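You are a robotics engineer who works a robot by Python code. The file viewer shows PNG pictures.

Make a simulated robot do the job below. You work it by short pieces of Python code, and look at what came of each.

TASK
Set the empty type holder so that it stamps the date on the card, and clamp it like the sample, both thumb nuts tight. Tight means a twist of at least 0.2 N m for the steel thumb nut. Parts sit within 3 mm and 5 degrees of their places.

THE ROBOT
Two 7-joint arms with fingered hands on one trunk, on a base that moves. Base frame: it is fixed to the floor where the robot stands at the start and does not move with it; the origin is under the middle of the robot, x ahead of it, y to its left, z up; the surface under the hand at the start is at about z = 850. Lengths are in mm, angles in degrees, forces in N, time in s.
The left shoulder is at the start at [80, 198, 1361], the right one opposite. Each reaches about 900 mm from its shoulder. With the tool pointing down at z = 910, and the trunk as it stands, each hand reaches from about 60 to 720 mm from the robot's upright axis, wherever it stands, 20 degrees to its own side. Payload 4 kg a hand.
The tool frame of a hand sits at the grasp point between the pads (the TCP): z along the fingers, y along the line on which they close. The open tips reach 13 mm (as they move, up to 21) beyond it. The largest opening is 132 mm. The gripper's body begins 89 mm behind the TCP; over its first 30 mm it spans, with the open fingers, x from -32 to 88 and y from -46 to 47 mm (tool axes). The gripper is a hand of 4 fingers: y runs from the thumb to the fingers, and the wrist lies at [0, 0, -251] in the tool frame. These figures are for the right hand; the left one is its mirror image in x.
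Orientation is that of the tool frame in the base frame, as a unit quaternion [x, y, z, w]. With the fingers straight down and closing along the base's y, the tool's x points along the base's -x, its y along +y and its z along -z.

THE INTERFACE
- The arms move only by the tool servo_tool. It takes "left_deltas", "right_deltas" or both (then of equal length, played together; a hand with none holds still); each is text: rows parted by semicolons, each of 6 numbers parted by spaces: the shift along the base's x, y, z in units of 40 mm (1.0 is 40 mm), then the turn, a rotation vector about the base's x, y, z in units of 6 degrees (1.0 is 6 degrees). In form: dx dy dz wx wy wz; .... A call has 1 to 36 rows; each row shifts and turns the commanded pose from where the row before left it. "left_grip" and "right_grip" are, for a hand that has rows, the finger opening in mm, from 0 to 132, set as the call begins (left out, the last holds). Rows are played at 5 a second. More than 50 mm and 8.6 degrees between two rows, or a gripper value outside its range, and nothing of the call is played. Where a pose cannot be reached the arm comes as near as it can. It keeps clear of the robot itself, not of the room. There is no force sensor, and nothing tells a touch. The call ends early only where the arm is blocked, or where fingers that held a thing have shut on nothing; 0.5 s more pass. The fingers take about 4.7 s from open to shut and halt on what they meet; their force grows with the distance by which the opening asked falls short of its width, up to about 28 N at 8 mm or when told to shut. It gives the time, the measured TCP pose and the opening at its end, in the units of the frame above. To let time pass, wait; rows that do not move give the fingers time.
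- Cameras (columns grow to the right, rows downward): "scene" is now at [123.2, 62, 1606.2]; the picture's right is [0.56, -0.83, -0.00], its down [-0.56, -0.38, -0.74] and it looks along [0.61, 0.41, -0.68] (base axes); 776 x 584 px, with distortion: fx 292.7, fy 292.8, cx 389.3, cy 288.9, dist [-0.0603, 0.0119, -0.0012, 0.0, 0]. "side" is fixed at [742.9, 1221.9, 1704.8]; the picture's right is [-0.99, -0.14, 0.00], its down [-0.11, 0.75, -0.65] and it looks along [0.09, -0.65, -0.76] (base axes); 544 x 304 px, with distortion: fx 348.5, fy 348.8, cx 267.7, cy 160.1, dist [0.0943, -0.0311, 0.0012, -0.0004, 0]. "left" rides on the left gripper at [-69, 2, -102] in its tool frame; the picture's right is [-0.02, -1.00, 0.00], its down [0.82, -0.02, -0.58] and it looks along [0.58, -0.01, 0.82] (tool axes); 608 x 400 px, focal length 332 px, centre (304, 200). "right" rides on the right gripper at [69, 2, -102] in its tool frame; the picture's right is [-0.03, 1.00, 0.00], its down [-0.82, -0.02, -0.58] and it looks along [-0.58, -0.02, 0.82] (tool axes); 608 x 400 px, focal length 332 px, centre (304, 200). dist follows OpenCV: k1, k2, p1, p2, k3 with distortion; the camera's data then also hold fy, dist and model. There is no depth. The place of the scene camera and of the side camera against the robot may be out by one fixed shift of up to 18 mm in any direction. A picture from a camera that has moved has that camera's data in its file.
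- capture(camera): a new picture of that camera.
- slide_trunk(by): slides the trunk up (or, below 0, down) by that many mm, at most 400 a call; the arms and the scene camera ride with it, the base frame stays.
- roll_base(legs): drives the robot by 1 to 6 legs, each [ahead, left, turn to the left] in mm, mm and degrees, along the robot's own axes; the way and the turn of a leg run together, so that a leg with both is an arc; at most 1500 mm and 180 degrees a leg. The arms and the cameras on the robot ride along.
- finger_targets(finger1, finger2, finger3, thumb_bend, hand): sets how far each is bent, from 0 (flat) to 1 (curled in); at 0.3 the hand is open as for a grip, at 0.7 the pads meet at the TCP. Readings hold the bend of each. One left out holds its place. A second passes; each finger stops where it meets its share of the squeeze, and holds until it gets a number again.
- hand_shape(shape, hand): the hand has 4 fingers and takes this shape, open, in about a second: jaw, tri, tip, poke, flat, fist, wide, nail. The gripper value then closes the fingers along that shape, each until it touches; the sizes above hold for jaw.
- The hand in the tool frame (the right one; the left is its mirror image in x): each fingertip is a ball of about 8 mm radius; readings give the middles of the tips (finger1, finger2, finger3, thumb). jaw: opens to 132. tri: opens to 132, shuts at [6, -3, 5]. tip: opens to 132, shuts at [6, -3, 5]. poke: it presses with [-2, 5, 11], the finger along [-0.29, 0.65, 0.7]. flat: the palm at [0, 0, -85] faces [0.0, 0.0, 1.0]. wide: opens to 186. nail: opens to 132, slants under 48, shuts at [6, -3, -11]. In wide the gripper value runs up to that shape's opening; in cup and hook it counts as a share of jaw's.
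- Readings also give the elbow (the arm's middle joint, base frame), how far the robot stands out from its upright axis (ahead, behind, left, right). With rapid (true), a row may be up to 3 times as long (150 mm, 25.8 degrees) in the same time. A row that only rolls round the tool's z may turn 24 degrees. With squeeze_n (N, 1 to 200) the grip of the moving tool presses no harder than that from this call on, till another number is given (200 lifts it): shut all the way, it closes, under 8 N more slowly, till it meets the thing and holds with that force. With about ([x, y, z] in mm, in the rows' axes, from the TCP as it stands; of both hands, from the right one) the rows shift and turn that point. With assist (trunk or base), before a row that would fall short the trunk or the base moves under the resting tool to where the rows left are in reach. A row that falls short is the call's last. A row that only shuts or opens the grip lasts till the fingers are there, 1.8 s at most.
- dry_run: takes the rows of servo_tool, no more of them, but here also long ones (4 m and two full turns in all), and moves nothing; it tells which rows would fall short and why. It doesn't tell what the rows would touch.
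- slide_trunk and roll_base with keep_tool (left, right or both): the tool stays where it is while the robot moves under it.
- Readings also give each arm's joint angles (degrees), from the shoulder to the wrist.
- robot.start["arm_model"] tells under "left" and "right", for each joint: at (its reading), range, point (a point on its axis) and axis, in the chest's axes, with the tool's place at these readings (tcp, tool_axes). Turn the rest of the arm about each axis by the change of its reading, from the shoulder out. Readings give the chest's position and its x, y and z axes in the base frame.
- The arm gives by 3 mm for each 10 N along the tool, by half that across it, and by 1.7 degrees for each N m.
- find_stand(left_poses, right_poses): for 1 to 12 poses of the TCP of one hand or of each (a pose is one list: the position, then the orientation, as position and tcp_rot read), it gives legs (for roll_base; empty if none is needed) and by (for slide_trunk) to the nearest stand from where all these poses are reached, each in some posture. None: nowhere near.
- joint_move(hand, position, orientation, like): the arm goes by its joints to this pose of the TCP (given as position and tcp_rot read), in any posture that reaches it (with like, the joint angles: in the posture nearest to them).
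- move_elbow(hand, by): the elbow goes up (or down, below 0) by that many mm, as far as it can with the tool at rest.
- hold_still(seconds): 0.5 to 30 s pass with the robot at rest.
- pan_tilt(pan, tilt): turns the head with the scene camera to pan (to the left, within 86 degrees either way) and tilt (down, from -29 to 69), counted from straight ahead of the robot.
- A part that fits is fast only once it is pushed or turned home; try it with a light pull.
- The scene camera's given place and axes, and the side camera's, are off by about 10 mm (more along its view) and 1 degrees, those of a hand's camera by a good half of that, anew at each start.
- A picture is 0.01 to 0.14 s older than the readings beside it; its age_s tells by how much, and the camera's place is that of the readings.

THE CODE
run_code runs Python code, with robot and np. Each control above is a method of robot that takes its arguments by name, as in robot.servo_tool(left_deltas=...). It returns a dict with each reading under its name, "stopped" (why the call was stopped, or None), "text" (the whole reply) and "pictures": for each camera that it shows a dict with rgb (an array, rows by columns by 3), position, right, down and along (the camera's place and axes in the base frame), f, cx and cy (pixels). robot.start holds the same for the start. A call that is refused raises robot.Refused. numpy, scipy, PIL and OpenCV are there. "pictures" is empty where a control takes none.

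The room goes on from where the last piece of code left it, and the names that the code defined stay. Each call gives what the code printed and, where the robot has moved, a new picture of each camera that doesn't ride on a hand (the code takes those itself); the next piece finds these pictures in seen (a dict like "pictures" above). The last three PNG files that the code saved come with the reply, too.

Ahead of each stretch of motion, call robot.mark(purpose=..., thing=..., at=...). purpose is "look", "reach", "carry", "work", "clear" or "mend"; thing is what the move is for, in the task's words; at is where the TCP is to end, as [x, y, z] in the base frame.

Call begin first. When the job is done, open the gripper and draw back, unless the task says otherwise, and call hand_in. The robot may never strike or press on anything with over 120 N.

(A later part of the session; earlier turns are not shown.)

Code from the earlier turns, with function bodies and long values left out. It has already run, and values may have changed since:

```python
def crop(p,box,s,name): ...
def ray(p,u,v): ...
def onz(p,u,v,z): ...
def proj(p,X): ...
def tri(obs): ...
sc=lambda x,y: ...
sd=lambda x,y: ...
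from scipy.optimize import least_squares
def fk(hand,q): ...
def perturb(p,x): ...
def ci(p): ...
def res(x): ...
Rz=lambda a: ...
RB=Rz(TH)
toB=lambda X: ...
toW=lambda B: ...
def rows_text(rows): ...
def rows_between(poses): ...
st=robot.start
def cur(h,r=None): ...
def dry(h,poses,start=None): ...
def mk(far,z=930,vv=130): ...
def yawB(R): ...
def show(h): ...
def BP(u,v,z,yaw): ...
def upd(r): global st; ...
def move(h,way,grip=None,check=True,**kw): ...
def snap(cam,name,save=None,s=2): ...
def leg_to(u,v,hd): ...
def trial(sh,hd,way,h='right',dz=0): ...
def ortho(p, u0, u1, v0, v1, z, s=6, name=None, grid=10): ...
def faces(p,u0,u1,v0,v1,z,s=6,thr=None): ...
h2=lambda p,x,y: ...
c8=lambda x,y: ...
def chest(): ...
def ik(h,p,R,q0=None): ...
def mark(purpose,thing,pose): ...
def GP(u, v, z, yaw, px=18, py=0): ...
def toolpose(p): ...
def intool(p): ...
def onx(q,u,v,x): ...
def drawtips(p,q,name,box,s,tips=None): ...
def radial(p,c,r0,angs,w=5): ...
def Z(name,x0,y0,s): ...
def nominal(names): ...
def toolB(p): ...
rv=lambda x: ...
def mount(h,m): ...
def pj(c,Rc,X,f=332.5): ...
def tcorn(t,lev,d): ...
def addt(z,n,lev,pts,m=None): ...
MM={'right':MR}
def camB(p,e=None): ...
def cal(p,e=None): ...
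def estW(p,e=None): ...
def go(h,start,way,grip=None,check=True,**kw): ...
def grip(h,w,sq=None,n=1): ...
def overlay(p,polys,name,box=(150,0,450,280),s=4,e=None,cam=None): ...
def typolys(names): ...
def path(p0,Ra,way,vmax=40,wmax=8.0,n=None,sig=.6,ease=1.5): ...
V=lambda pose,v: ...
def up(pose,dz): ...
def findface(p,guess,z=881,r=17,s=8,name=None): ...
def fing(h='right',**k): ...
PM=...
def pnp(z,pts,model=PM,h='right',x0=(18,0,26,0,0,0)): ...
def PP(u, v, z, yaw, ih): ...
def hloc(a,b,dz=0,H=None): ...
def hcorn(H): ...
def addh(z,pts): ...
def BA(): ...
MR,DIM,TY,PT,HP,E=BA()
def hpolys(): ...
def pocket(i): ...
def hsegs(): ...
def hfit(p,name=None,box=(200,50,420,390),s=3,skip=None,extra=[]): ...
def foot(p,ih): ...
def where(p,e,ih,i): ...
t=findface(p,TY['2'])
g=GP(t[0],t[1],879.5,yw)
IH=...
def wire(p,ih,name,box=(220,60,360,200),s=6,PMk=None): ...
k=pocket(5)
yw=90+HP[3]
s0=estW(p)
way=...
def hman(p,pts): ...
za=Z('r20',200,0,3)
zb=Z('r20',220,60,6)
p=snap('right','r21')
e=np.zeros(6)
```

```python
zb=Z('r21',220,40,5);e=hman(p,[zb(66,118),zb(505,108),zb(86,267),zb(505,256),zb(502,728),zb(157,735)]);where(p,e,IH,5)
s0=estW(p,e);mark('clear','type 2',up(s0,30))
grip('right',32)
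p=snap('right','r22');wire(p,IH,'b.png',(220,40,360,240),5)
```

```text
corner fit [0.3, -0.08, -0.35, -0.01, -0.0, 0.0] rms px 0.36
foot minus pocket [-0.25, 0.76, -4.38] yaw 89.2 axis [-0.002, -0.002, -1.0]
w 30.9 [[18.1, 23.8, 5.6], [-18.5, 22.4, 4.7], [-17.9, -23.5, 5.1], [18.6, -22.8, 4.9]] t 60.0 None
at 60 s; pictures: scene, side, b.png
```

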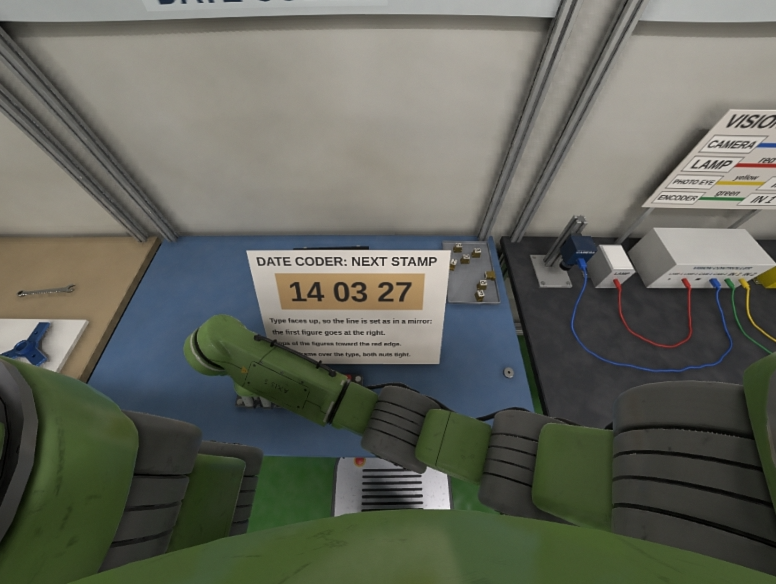

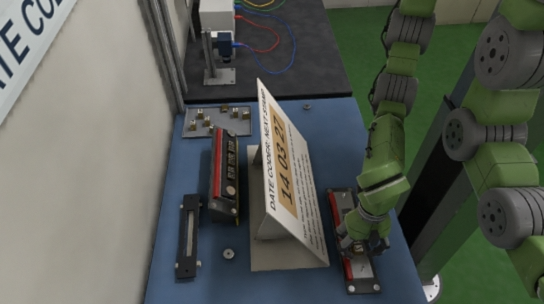

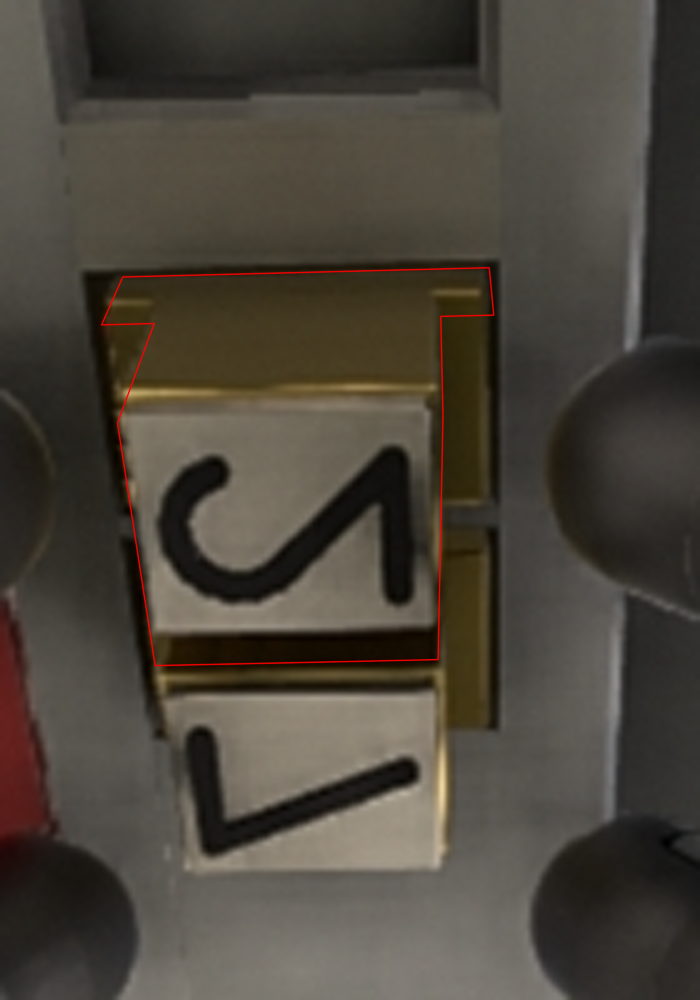

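```python
t=TY['3'];yw=t[2]-90+2;mark('reach','type 3',GP(t[0],t[1],880,yw,20))
way=[V(up(s0,12),5),V(up(s0,42),14),BP(158,440,938,92),BP(160,260,930,95),BP(180,185,930,97),BP(235,130,930,98),BP(340,110,928,100),V(GP(t[0],t[1],915,yw,20),24),V(GP(t[0],t[1],901,yw,20),6)]
go('right',s0,way,vmax=36)
p=snap('right','r23');overlay(p,typolys('391058'),'a.png',(100,0,508,300),2);t=findface(p,TY['3']);print(toolB(p)[0],toB(GP(t[0],t[1],901,yw,20)[0]))
```

```text
rows 29 right B [405.7 109.4 901.8] yaw 101.8 z-axis [0.003, 0.003, -1.0] w 31.5 q [4.8, -5.2, 55.9, 52.3, 134.1, 128.9, -62.4] t 66.0 stop None
face [415.1  96.3 189.5] size 27.6 x 24.0
[406.6 110.4 901.8] [410.9 115.9 901. ]
at 66 s; pictures: scene, side, a.png
```

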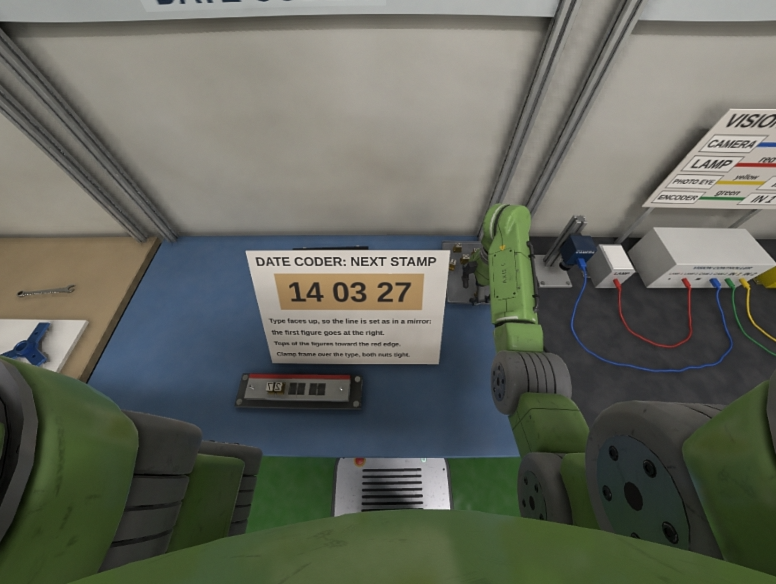

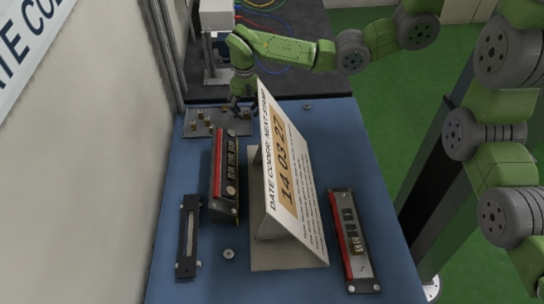

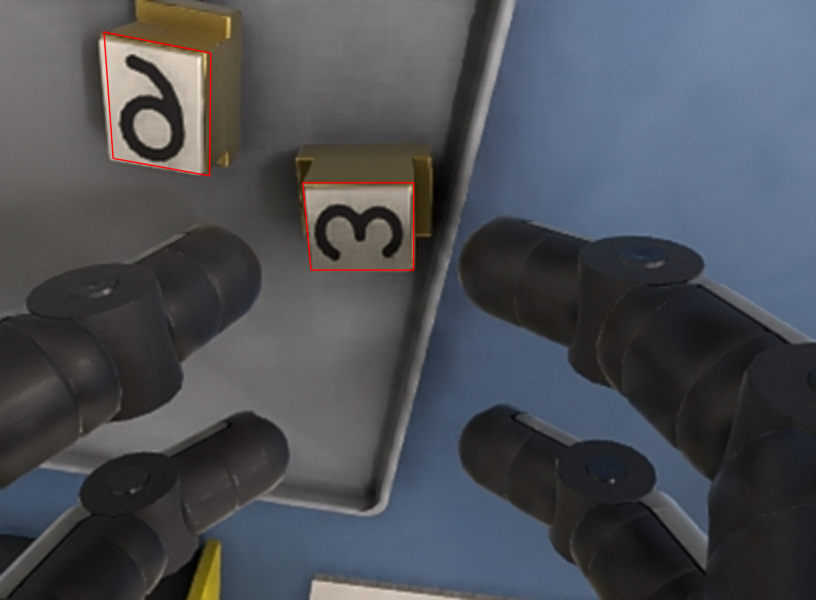

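```python
t=TY['3'];g=GP(t[0],t[1],879,yw,20)
go('right',estW(p),[V(up(g,15),3.5),V(g,3)])
grip('right',12,10)
p=snap('right','r24');overlay(p,typolys('9'),'a.png',(100,0,380,220),4);print(toolB(p)[0],toB(g[0]))
```

```text
rows 9 right B [405.5 110.7 877.7] yaw 101.8 z-axis [-0.0, -0.003, -1.0] w 31.5 q [4.5, -4.1, 52.0, 52.3, 136.4, 124.5, -59.5] t 68.1 stop None
w 14.0 [[17.3, 15.5, 4.6], [-18.5, 6.4, 1.6], [-18.2, -5.9, 1.8], [18.8, -14.8, 4.9]] t 69.6 None
[405.8 111.  878. ] [407.  110.9 879. ]
at 70 s; pictures: scene, side, a.png
```

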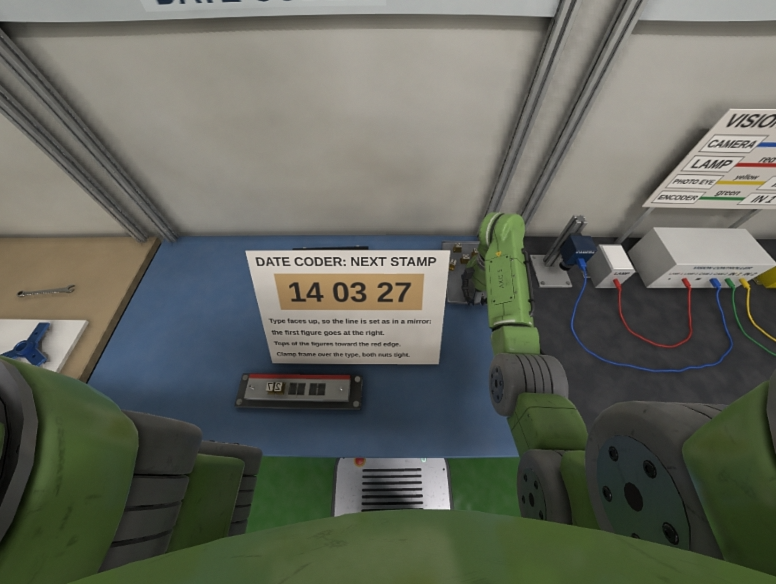

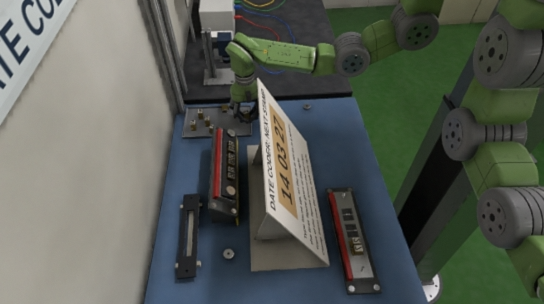

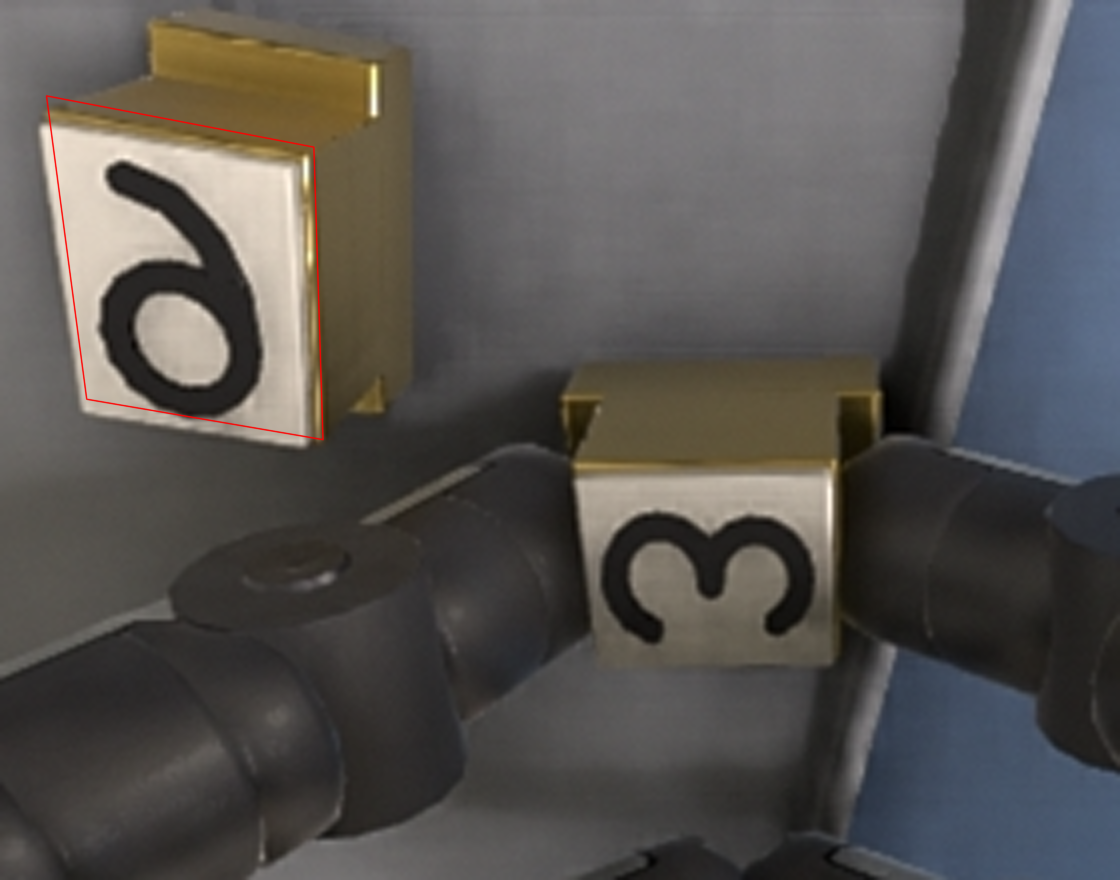

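```python
IH=pnp(Z('r24',100,0,4),dict(tl=(570,465),tr=(839,462),wl=(594,668),wr=(834,665),fl=(559,399),fr=(882,395),bl=(578,363),br=(878,359),sl=(603,399),sr=(838,396)))
k=pocket(4);yw=270+HP[3];s0=estW(p);mark('carry','type 3',PP(k[0],k[1],871,yw,IH))
way=[V(up(s0,10),4),V(up(s0,44),12),BP(330,112,930,122),BP(235,130,930,146),BP(178,185,930,166),BP(158,260,932,186),BP(155,490,945,250),V(PP(k[0],k[1]-3,912,yw,IH),26),V(PP(k[0],k[1]-1,896,yw,IH),8),V(PP(k[0],k[1],883,yw,IH),5)]
print(len(path(*s0,way,vmax=36,wmax=8.4)))
go('right',s0,way,vmax=36,wmax=8.4)
p=snap('right','r25');e=hfit(p,'a.png',(200,0,420,330),extra=[foot(p,IH)]);where(p,e,IH,4);wire(p,IH,'b.png',(220,40,360,240),5);print(st['right_fingertips'])
```

```text
in hand [19.5  0.6 22.4 -0.3 -1.6  1.3] rms 0.44 sd [0.1 0.1 0.3 0.2 0.3 0.2]
33
rows 32 right B [153.5 552.5 904.6] yaw -89.0 z-axis [-0.007, 0.025, -1.0] w 12.6 q [-64.1, -8.6, 69.2, 37.8, 140.1, 119.9, -157.2] t 76.5 stop None
holder fit [0.85, 0.19, -1.99, 0.0, -0.0, -0.0] inliers 12 of 13
foot minus pocket [-0.04, -0.76, 3.43] yaw -90.3 axis [-0.001, -0.003, -1.0]
[[18.1, 16.2, 5.2], [-17.9, 9.2, 3.6], [-18.2, -9.5, 3.7], [18.8, -14.8, 4.9]]
at 77 s; pictures: scene, side, a.png, b.png
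```

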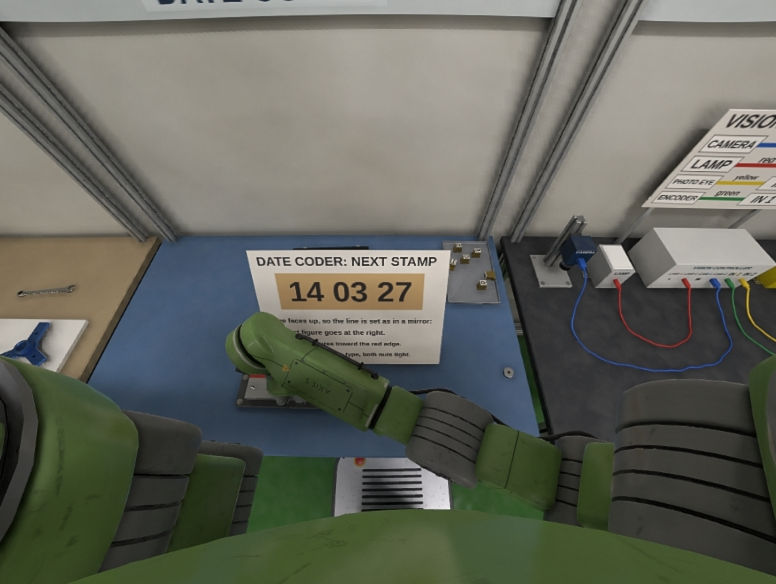

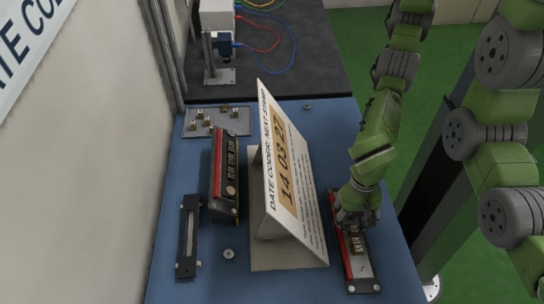

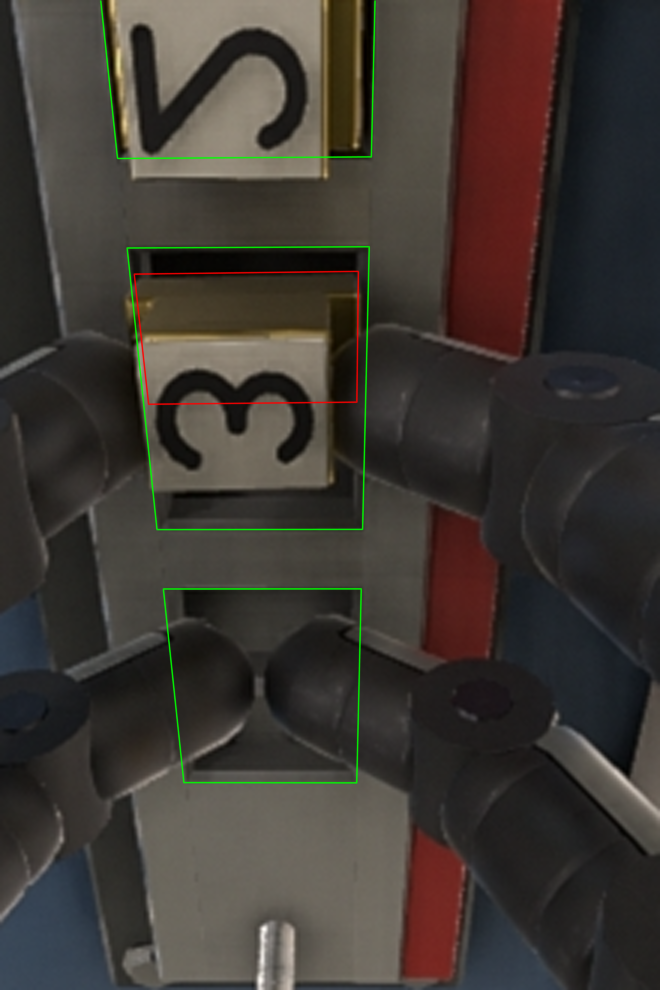

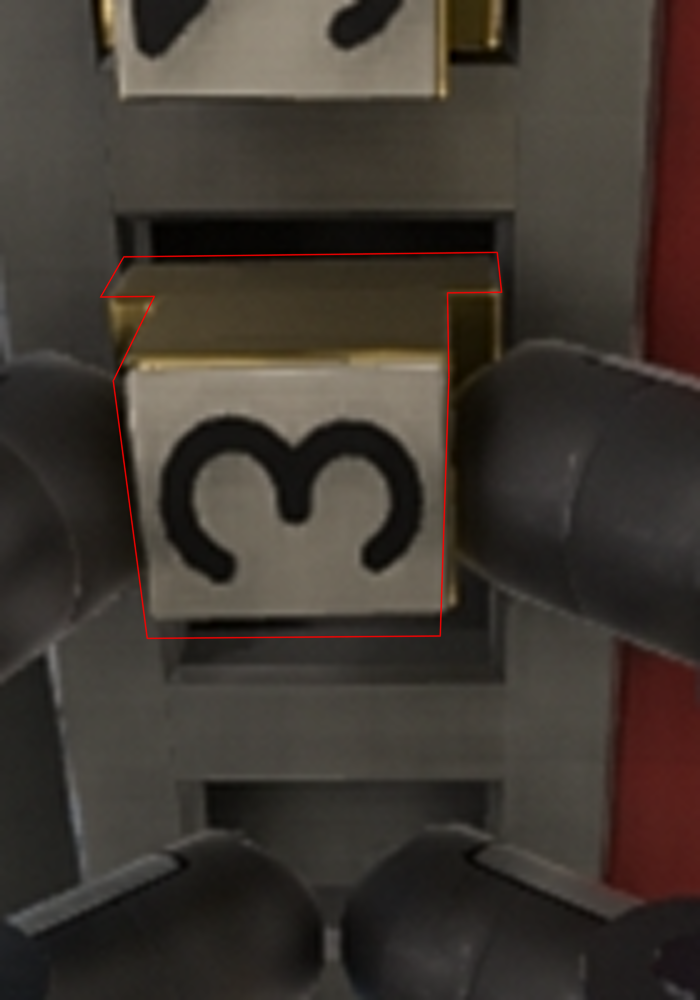

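```python
def avg(cam,name,n=4):
    ps=[snap(cam,name) for _ in range(n)];p=ps[-1];p['rgb']=np.mean([q['rgb'] for q in ps],0).round().astype(np.uint8);return p
def cropg(p,box,s,name,gam=.6):
    crop((255*(p['rgb']/255.)**gam).astype(np.uint8),box,s,name)
p=avg('right','r26');cropg(p,(230,72,335,182),10,'a.png');print(p['st']['clock'],p['st']['right_fingertips'])
```

```text
76.5 [[18.1, 16.2, 5.2], [-17.9, 9.2, 3.6], [-18.2, -9.5, 3.7], [18.8, -14.8, 4.9]]
at 77 s; pictures: a.png
```

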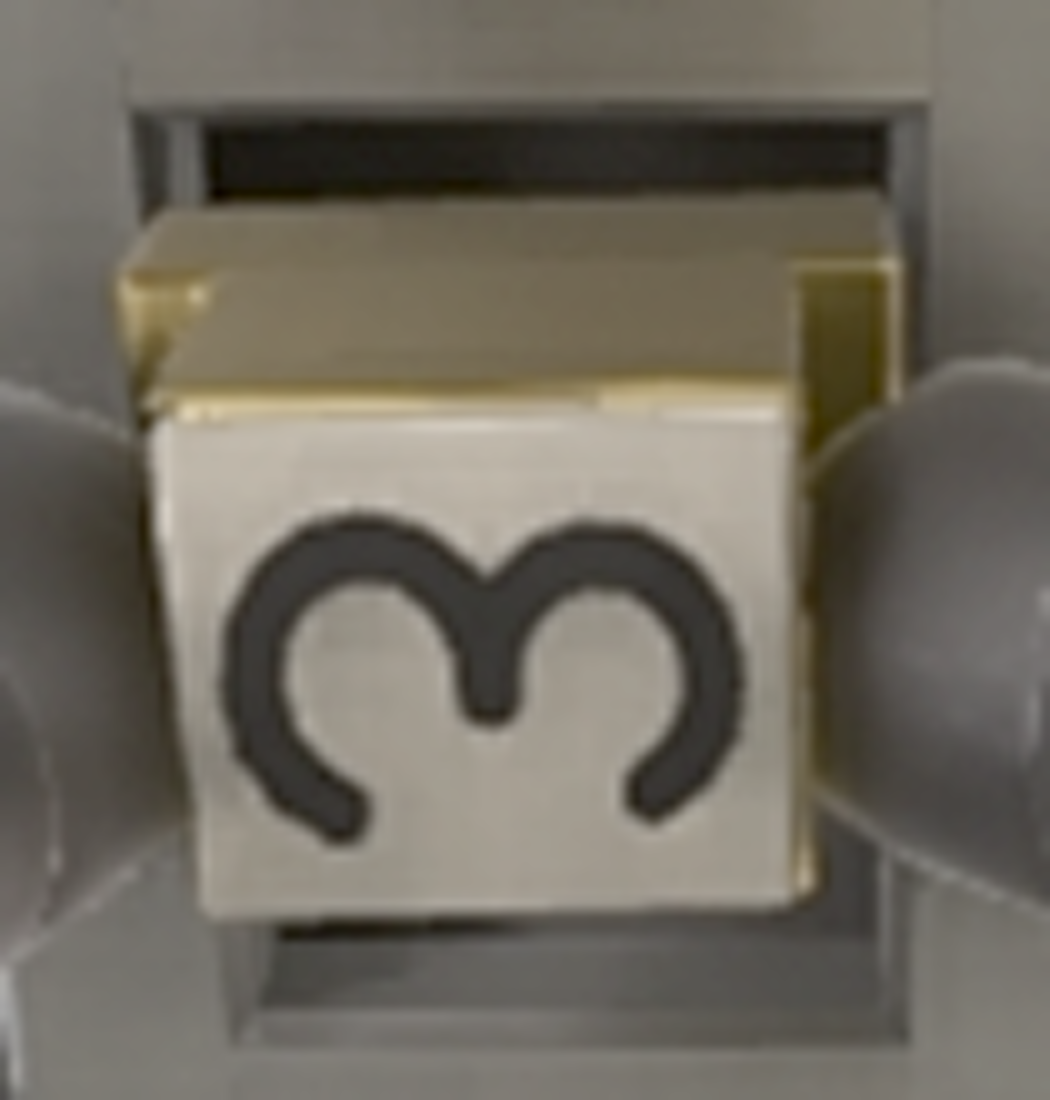

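```python
z=Z('r26',230,72,10);IH0=IH
IH=pnp(z,dict(tl=(143,404),tr=(800,390),wl=(200,921),wr=(794,905),fl=(112,279),fr=(903,261),bl=(160,211),br=(884,188),sl=(218,275),sr=(795,263)))
za=Z('r25',200,0,3)
e=hman(p,[z(128,108),z(930,100),z(230,1048),z(911,1046),za(184,782),za(357,783),za(163,589),za(361,589)]);where(p,e,IH,4)
```

```text
in hand [18.3  0.6 24.2  0.3 -5.   0.8] rms 0.37 sd [0.1 0.1 0.3 0.2 0.3 0.2]
corner fit [0.76, 0.33, -1.78, 0.01, -0.0, -0.01] rms px 0.22
foot minus pocket [-0.18, -1.76, 1.83] yaw -89.8 axis [-0.011, -0.063, -0.998]
at 77 s; pictures: none, as the robot has not moved
```

```python
def off(p,e,ih,i):
    t_,R_=estW(p,e);return toB(t_+R_@ih[:3])-pocket(i)
go('right',estW(p,e),[PP(k[0],k[1],880,yw,IH)],wmax=1.2,ease=1)
p=avg('right','r27',2);e=hfit(p,'a.png',(200,0,420,330),2,extra=[foot(p,IH)]);where(p,e,IH,4);wire(p,IH,'b.png',(220,40,360,240),4);print(st['right_fingertips'])
```

```text
rows 5 right B [154.9 552.9 904.1] yaw -90.3 z-axis [0.008, 0.09, -0.996] w 12.5 q [-63.6, -12.5, 69.5, 42.6, 142.9, 116.4, -154.5] t 78.0 stop None
holder fit [0.35, 0.61, -0.31, -0.0, 0.0, -0.01] inliers 11 of 13
foot minus pocket [1.28, 0.58, 3.43] yaw -91.0 axis [0.002, 0.0, -1.0]
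[[18.5, 15.8, 6.1], [-17.9, 9.2, 3.6], [-18.2, -9.5, 3.7], [18.9, -15.7, 5.0]]
at 78 s; pictures: scene, side, a.png, b.png
```

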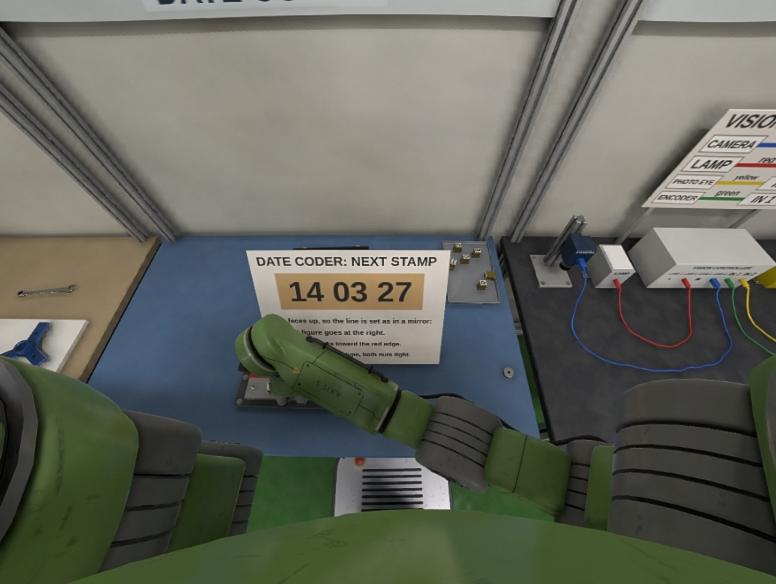

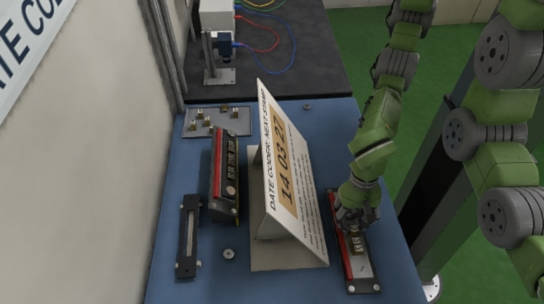

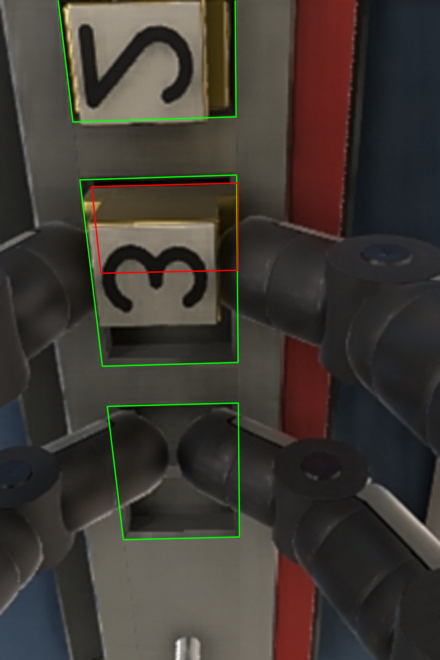

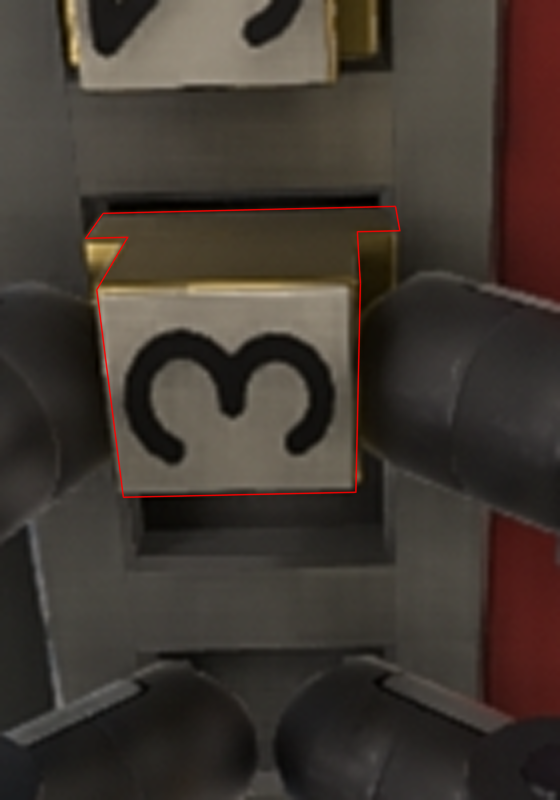

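```python
go('right',estW(p,e),[V(PP(k[0],k[1]+.2,880,yw,IH),1.2),V(PP(k[0],k[1]+.2,871.3,yw,IH),2)],sig=.3,ease=1)
p=avg('right','r28',2);e=hfit(p);where(p,e,IH,4);wire(p,IH,'b.png',(220,40,360,240),4);print(st['right_fingertips'])
```

```text
rows 7 right B [153.3 553.2 894.5] yaw -89.8 z-axis [0.007, 0.085, -0.996] w 12.5 q [-63.7, -12.4, 68.4, 42.6, 143.6, 115.1, -154.2] t 79.9 stop None
holder fit [0.87, -0.46, -1.52, 0.0, 0.0, -0.02] inliers 11 of 11
foot minus pocket [-0.44, -0.43, -5.54] yaw -90.5 axis [0.001, -0.004, -1.0]
[[18.1, 15.9, 5.0], [-18.0, 9.8, 5.1], [-17.4, -9.9, 4.6], [18.9, -15.7, 5.0]]
at 80 s; pictures: scene, side, b.png
```

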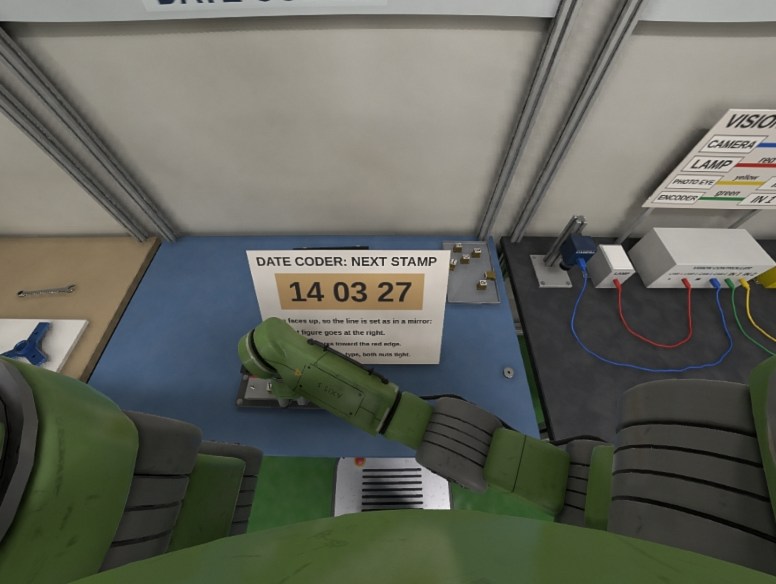

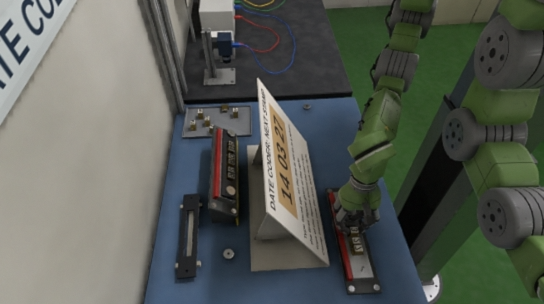

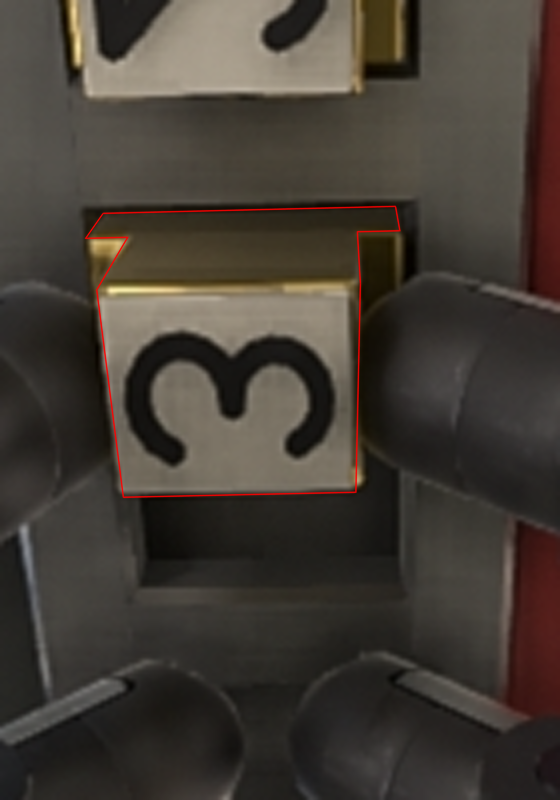

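```python
s0=estW(p,e);mark('clear','type 3',up(s0,30))
grip('right',30)
p=snap('right','r29');wire(p,IH,'b.png',(220,40,360,240),3)
t=TY['0'];yw=t[2]+95;G0=lambda z:GP(t[0],t[1],z,yw,18,-1);mark('reach','type 0',G0(880))
way=[V(up(s0,12),5),V(up(s0,42),14),BP(155,440,938,255),BP(155,260,932,228),BP(172,180,932,215),BP(230,120,932,205),BP(340,108,932,195),BP(470,108,926,187),V(G0(916),22),V(G0(901),6)]
go('right',s0,way,vmax=36)
p=snap('right','r30');overlay(p,typolys('91058'),'a.png',(60,0,548,330),2);findface(p,TY['0']);print(toolB(p)[0],toB(G0(901)[0]))
```

```text
w 28.6 [[17.6, 22.6, 4.7], [-17.8, 22.4, 6.2], [-17.3, -22.8, 5.9], [19.2, -22.9, 6.0]] t 81.4 None
rows 31 right B [522.4 109.2 900.6] yaw -175.4 z-axis [0.006, -0.002, -1.0] w 28.6 q [3.8, 30.5, 33.3, 28.9, 142.9, 112.9, -135.1] t 88.1 stop None
face [541.1 110.9  90.5] size 20.7 x 15.0
[522.3 110.  900.6] [523.3 109.5 901. ]
at 88 s; pictures: scene, side, b.png, a.png
```

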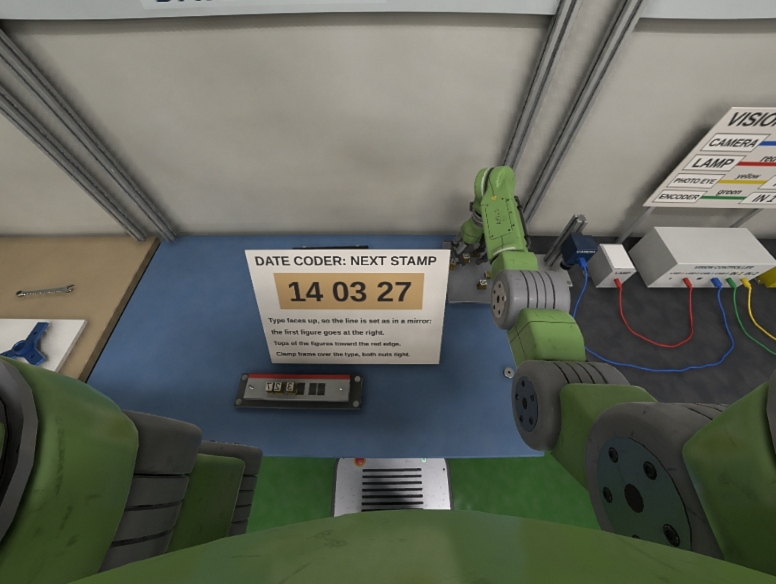

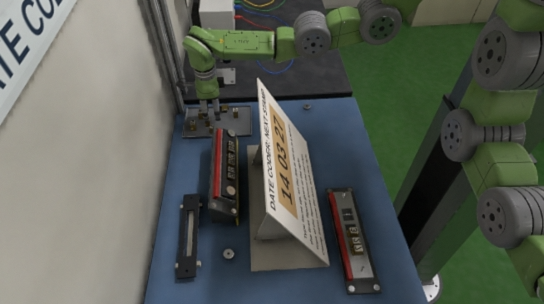

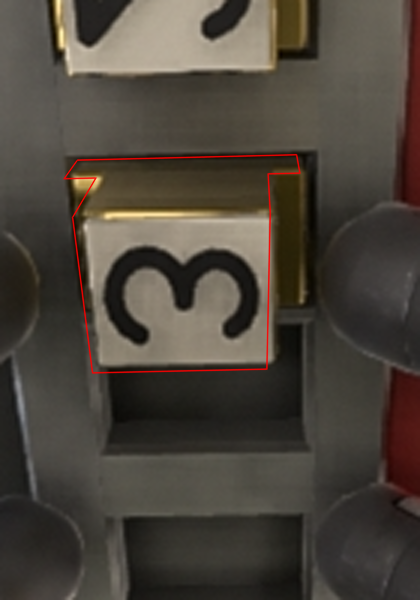

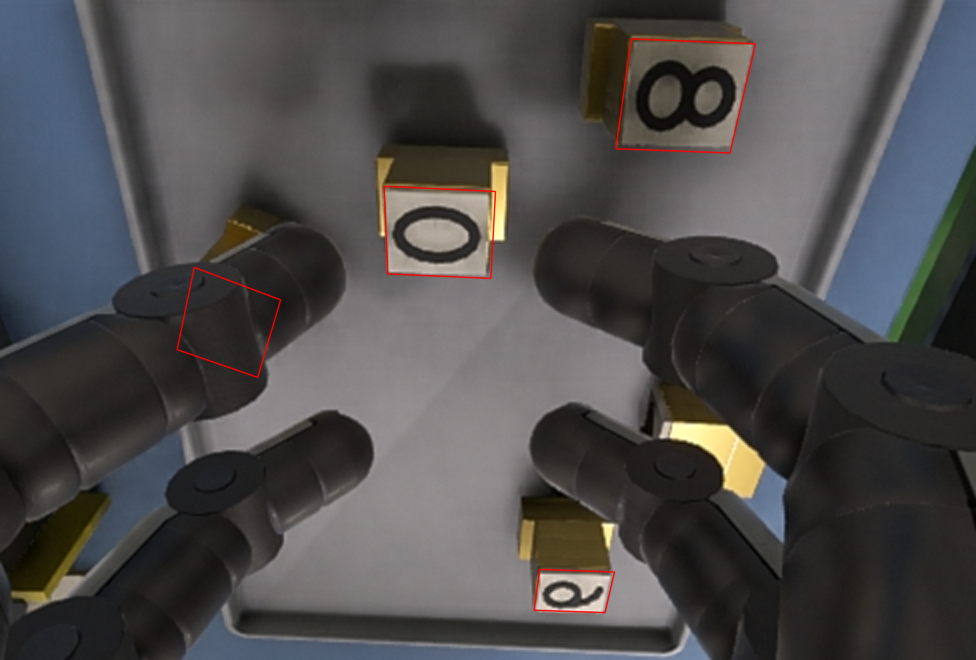

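```python
go('right',estW(p),[V(G0(894),3),V(G0(879.5),2.6)])
p=snap('right','r31');overlay(p,typolys('91058'),'b.png',(60,0,548,330),1.5)
grip('right',0,10)
p=snap('right','r32');crop(p,(200,50,380,260),5,'a.png');print(toolB(p)[0])
```

```text
rows 10 right B [523.5 109.1 879.6] yaw -175.5 z-axis [0.0, 0.006, -1.0] w 28.6 q [3.9, 32.5, 28.8, 28.1, 145.6, 108.5, -133.0] t 90.3 stop None
w 8.7 [[18.0, 15.4, 5.4], [-18.2, 4.4, 3.8], [-17.6, -6.8, 4.5], [18.9, -13.3, 5.5]] t 92.0 None
[523.7 108.8 879.2]
at 92 s; pictures: scene, side, b.png, a.png
```

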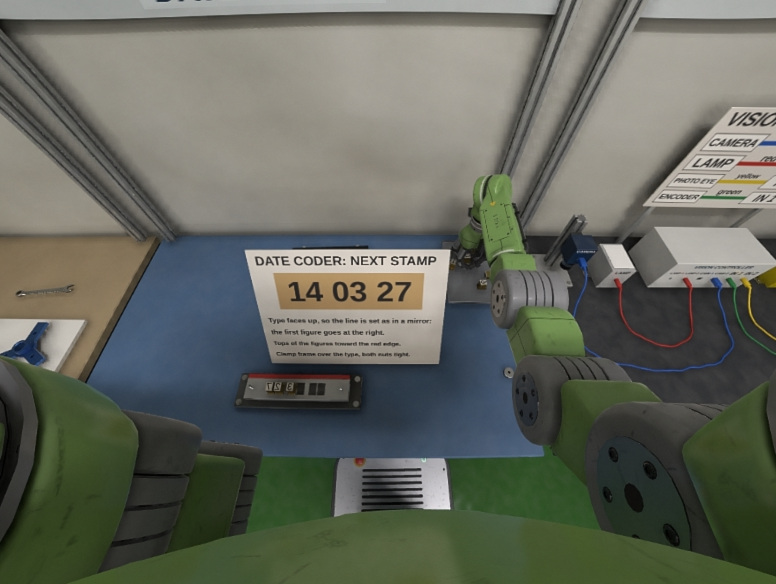

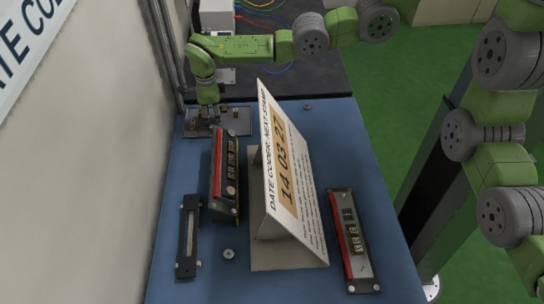

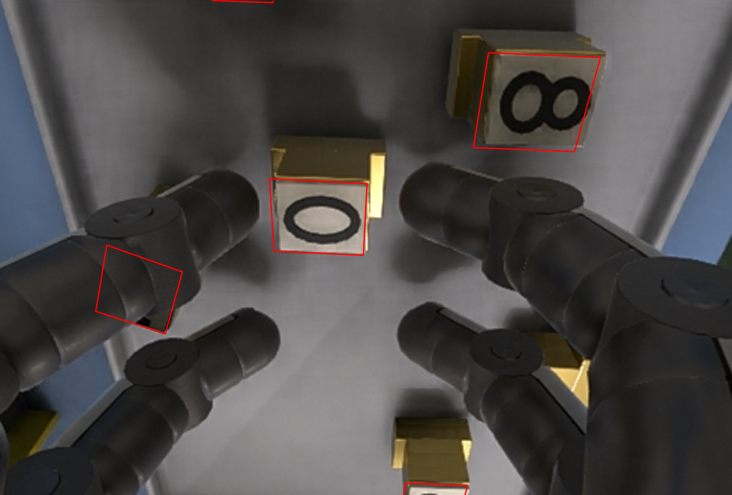

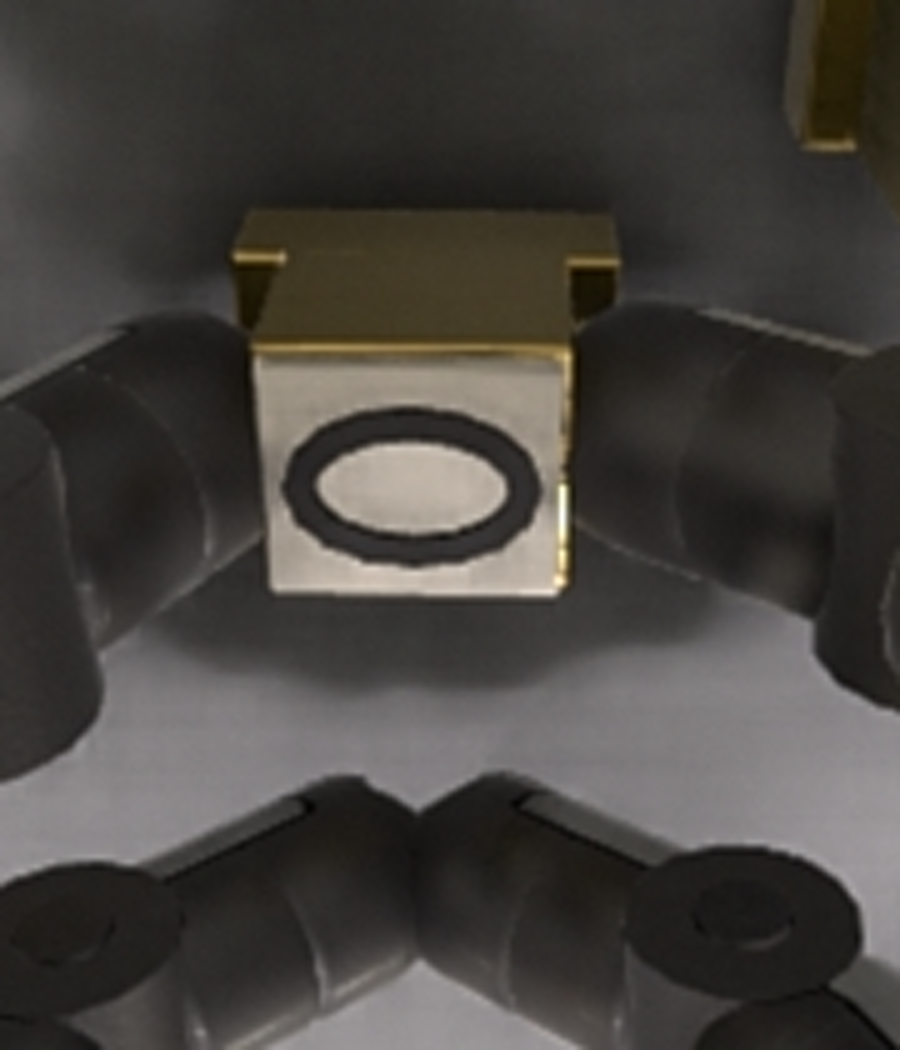

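```python
overlay(p,typolys('9158'),'c.png',(60,0,548,330),1.5)
IH=pnp(Z('r32',200,50,5),dict(tl=(249,346),tr=(574,351),wl=(271,596),wr=(560,600),fl=(232,255),fr=(620,261),bl=(248,208),br=(612,215),sl=(287,255),sr=(568,260)))
k=pocket(3);yw=270+HP[3];s0=estW(p);mark('carry','type 0',PP(k[0],k[1],871,yw,IH))
way=[V(up(s0,12),3.5),V(up(s0,42),8),BP(470,108,928,188),BP(330,112,930,202),BP(230,122,930,212),BP(172,180,932,222),BP(155,260,932,232),BP(155,470,945,262),V(PP(k[0],k[1]-6,912,yw,IH),26),V(PP(k[0],k[1]-4,897,yw,IH),8),V(PP(k[0],k[1]-1.5,883.5,yw,IH),4.5)]
print(len(path(*s0,way,vmax=40,wmax=8.4)))
go('right',s0,way,vmax=40,wmax=8.4,n=36)
p=avg('right','r33',2);e=hfit(p,'a.png',(200,0,420,330),2,extra=[foot(p,IH)]);where(p,e,IH,3);wire(p,IH,'b.png',(220,40,360,240),5);print(st['right_fingertips'])
```

```text
in hand [18.2  1.7 24.9  0.1  0.3  3.1] rms 0.37 sd [0.1 0.1 0.3 0.2 0.3 0.2]
34
rows 36 right B [152.8 534.3 910.3] yaw -87.3 z-axis [-0.005, -0.007, -1.0] w 8.6 q [-63.7, -10.7, 67.8, 43.2, 135.9, 125.4, -162.7] t 99.5 stop None
holder fit [1.03, 0.17, -0.87, -0.0, -0.0, -0.02] inliers 11 of 11
foot minus pocket [-0.12, -1.37, 6.47] yaw -90.3 axis [-0.007, -0.002, -1.0]
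[[18.0, 15.4, 5.4], [-18.2, 4.4, 3.8], [-17.6, -6.8, 4.5], [18.9, -13.3, 5.5]]
at 99 s; pictures: scene, side, c.png, a.png, b.png
```

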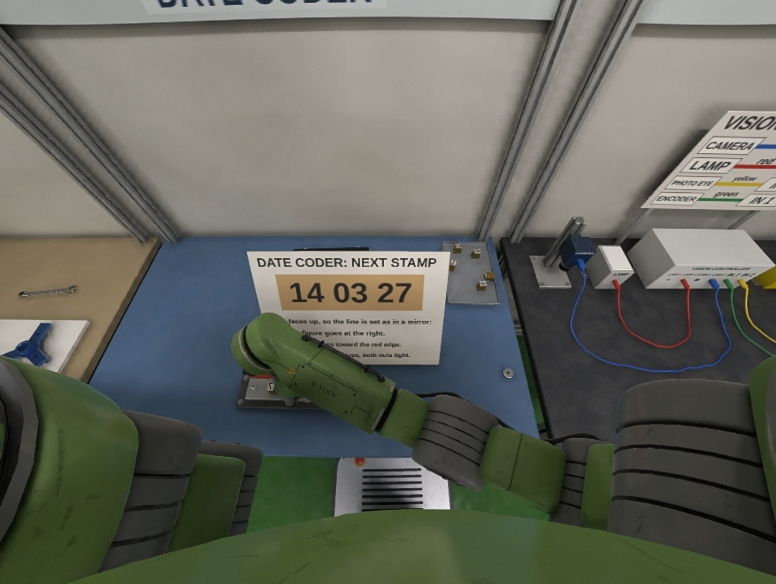

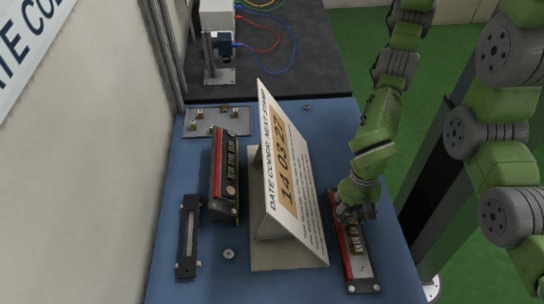

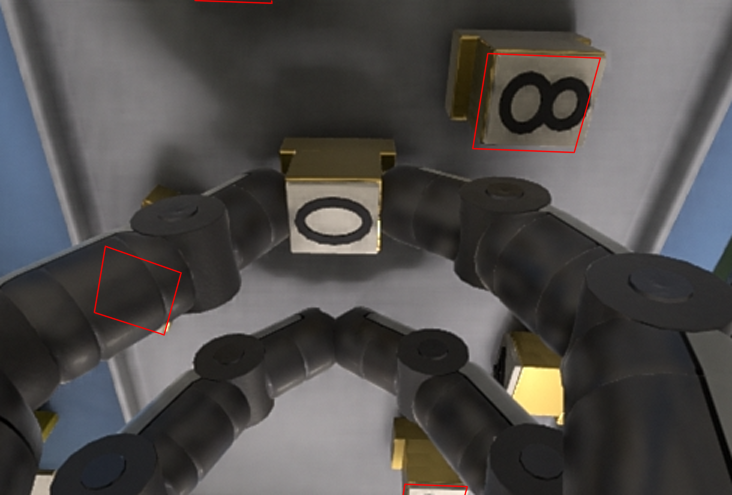

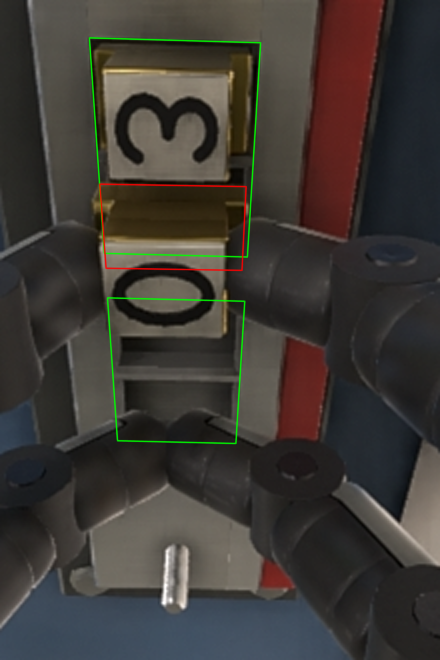

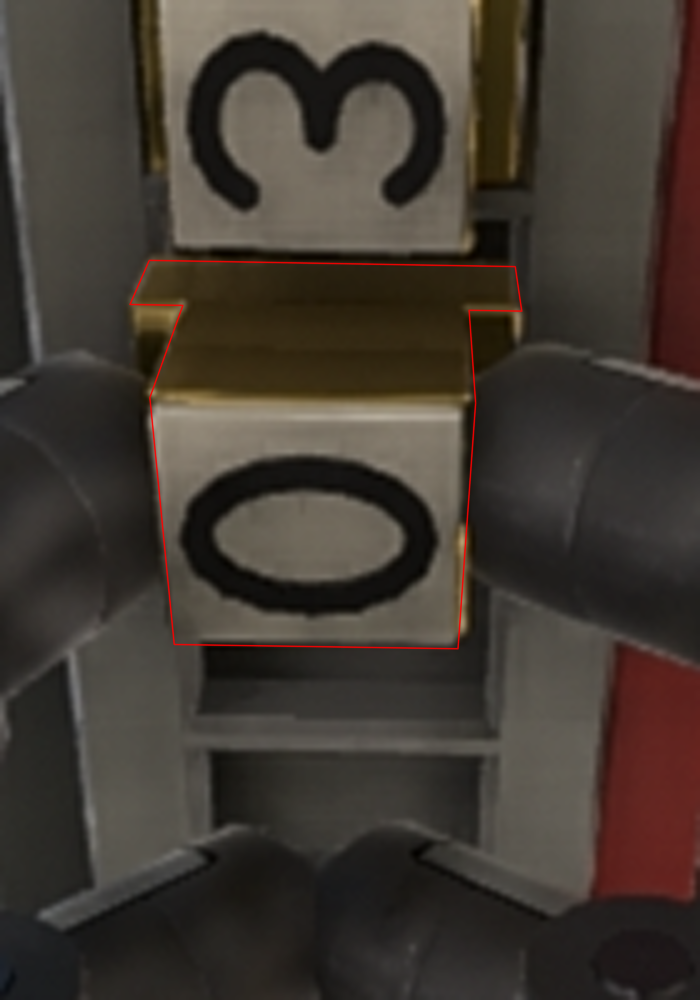

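```python
def lower_in(p,e,ih,i,depth=6.5,bias=(0,0)):
    s0=estW(p,e);d=off(p,e,ih,i);a=RB@np.array([bias[0]-d[0],bias[1]-d[1],0])
    go('right',s0,[(s0[0]+a+[0,0,min(-.5,3-d[2])],s0[1],1.5),(s0[0]+a+[0,0,-depth-d[2]],s0[1],2)],sig=.3,ease=1)
lower_in(p,e,IH,3)
p=avg('right','r34',2);e=hfit(p);where(p,e,IH,3);wire(p,IH,'b.png',(220,40,360,240),4);print(st['right_fingertips'])
```

```text
rows 9 right B [152.9 535.9 895.1] yaw -87.3 z-axis [-0.005, -0.007, -1.0] w 8.6 q [-63.8, -9.9, 65.3, 43.3, 137.5, 122.8, -161.1] t 101.5 stop None
holder fit [0.67, -0.32, -0.16, -0.0, -0.0, -0.0] inliers 7 of 7
foot minus pocket [-0.2, -0.2, -7.42] yaw -90.4 axis [-0.006, -0.002, -1.0]
[[18.0, 15.4, 5.4], [-18.2, 4.4, 3.8], [-17.6, -6.8, 4.5], [18.9, -13.3, 5.5]]
at 102 s; pictures: scene, side, b.png
```

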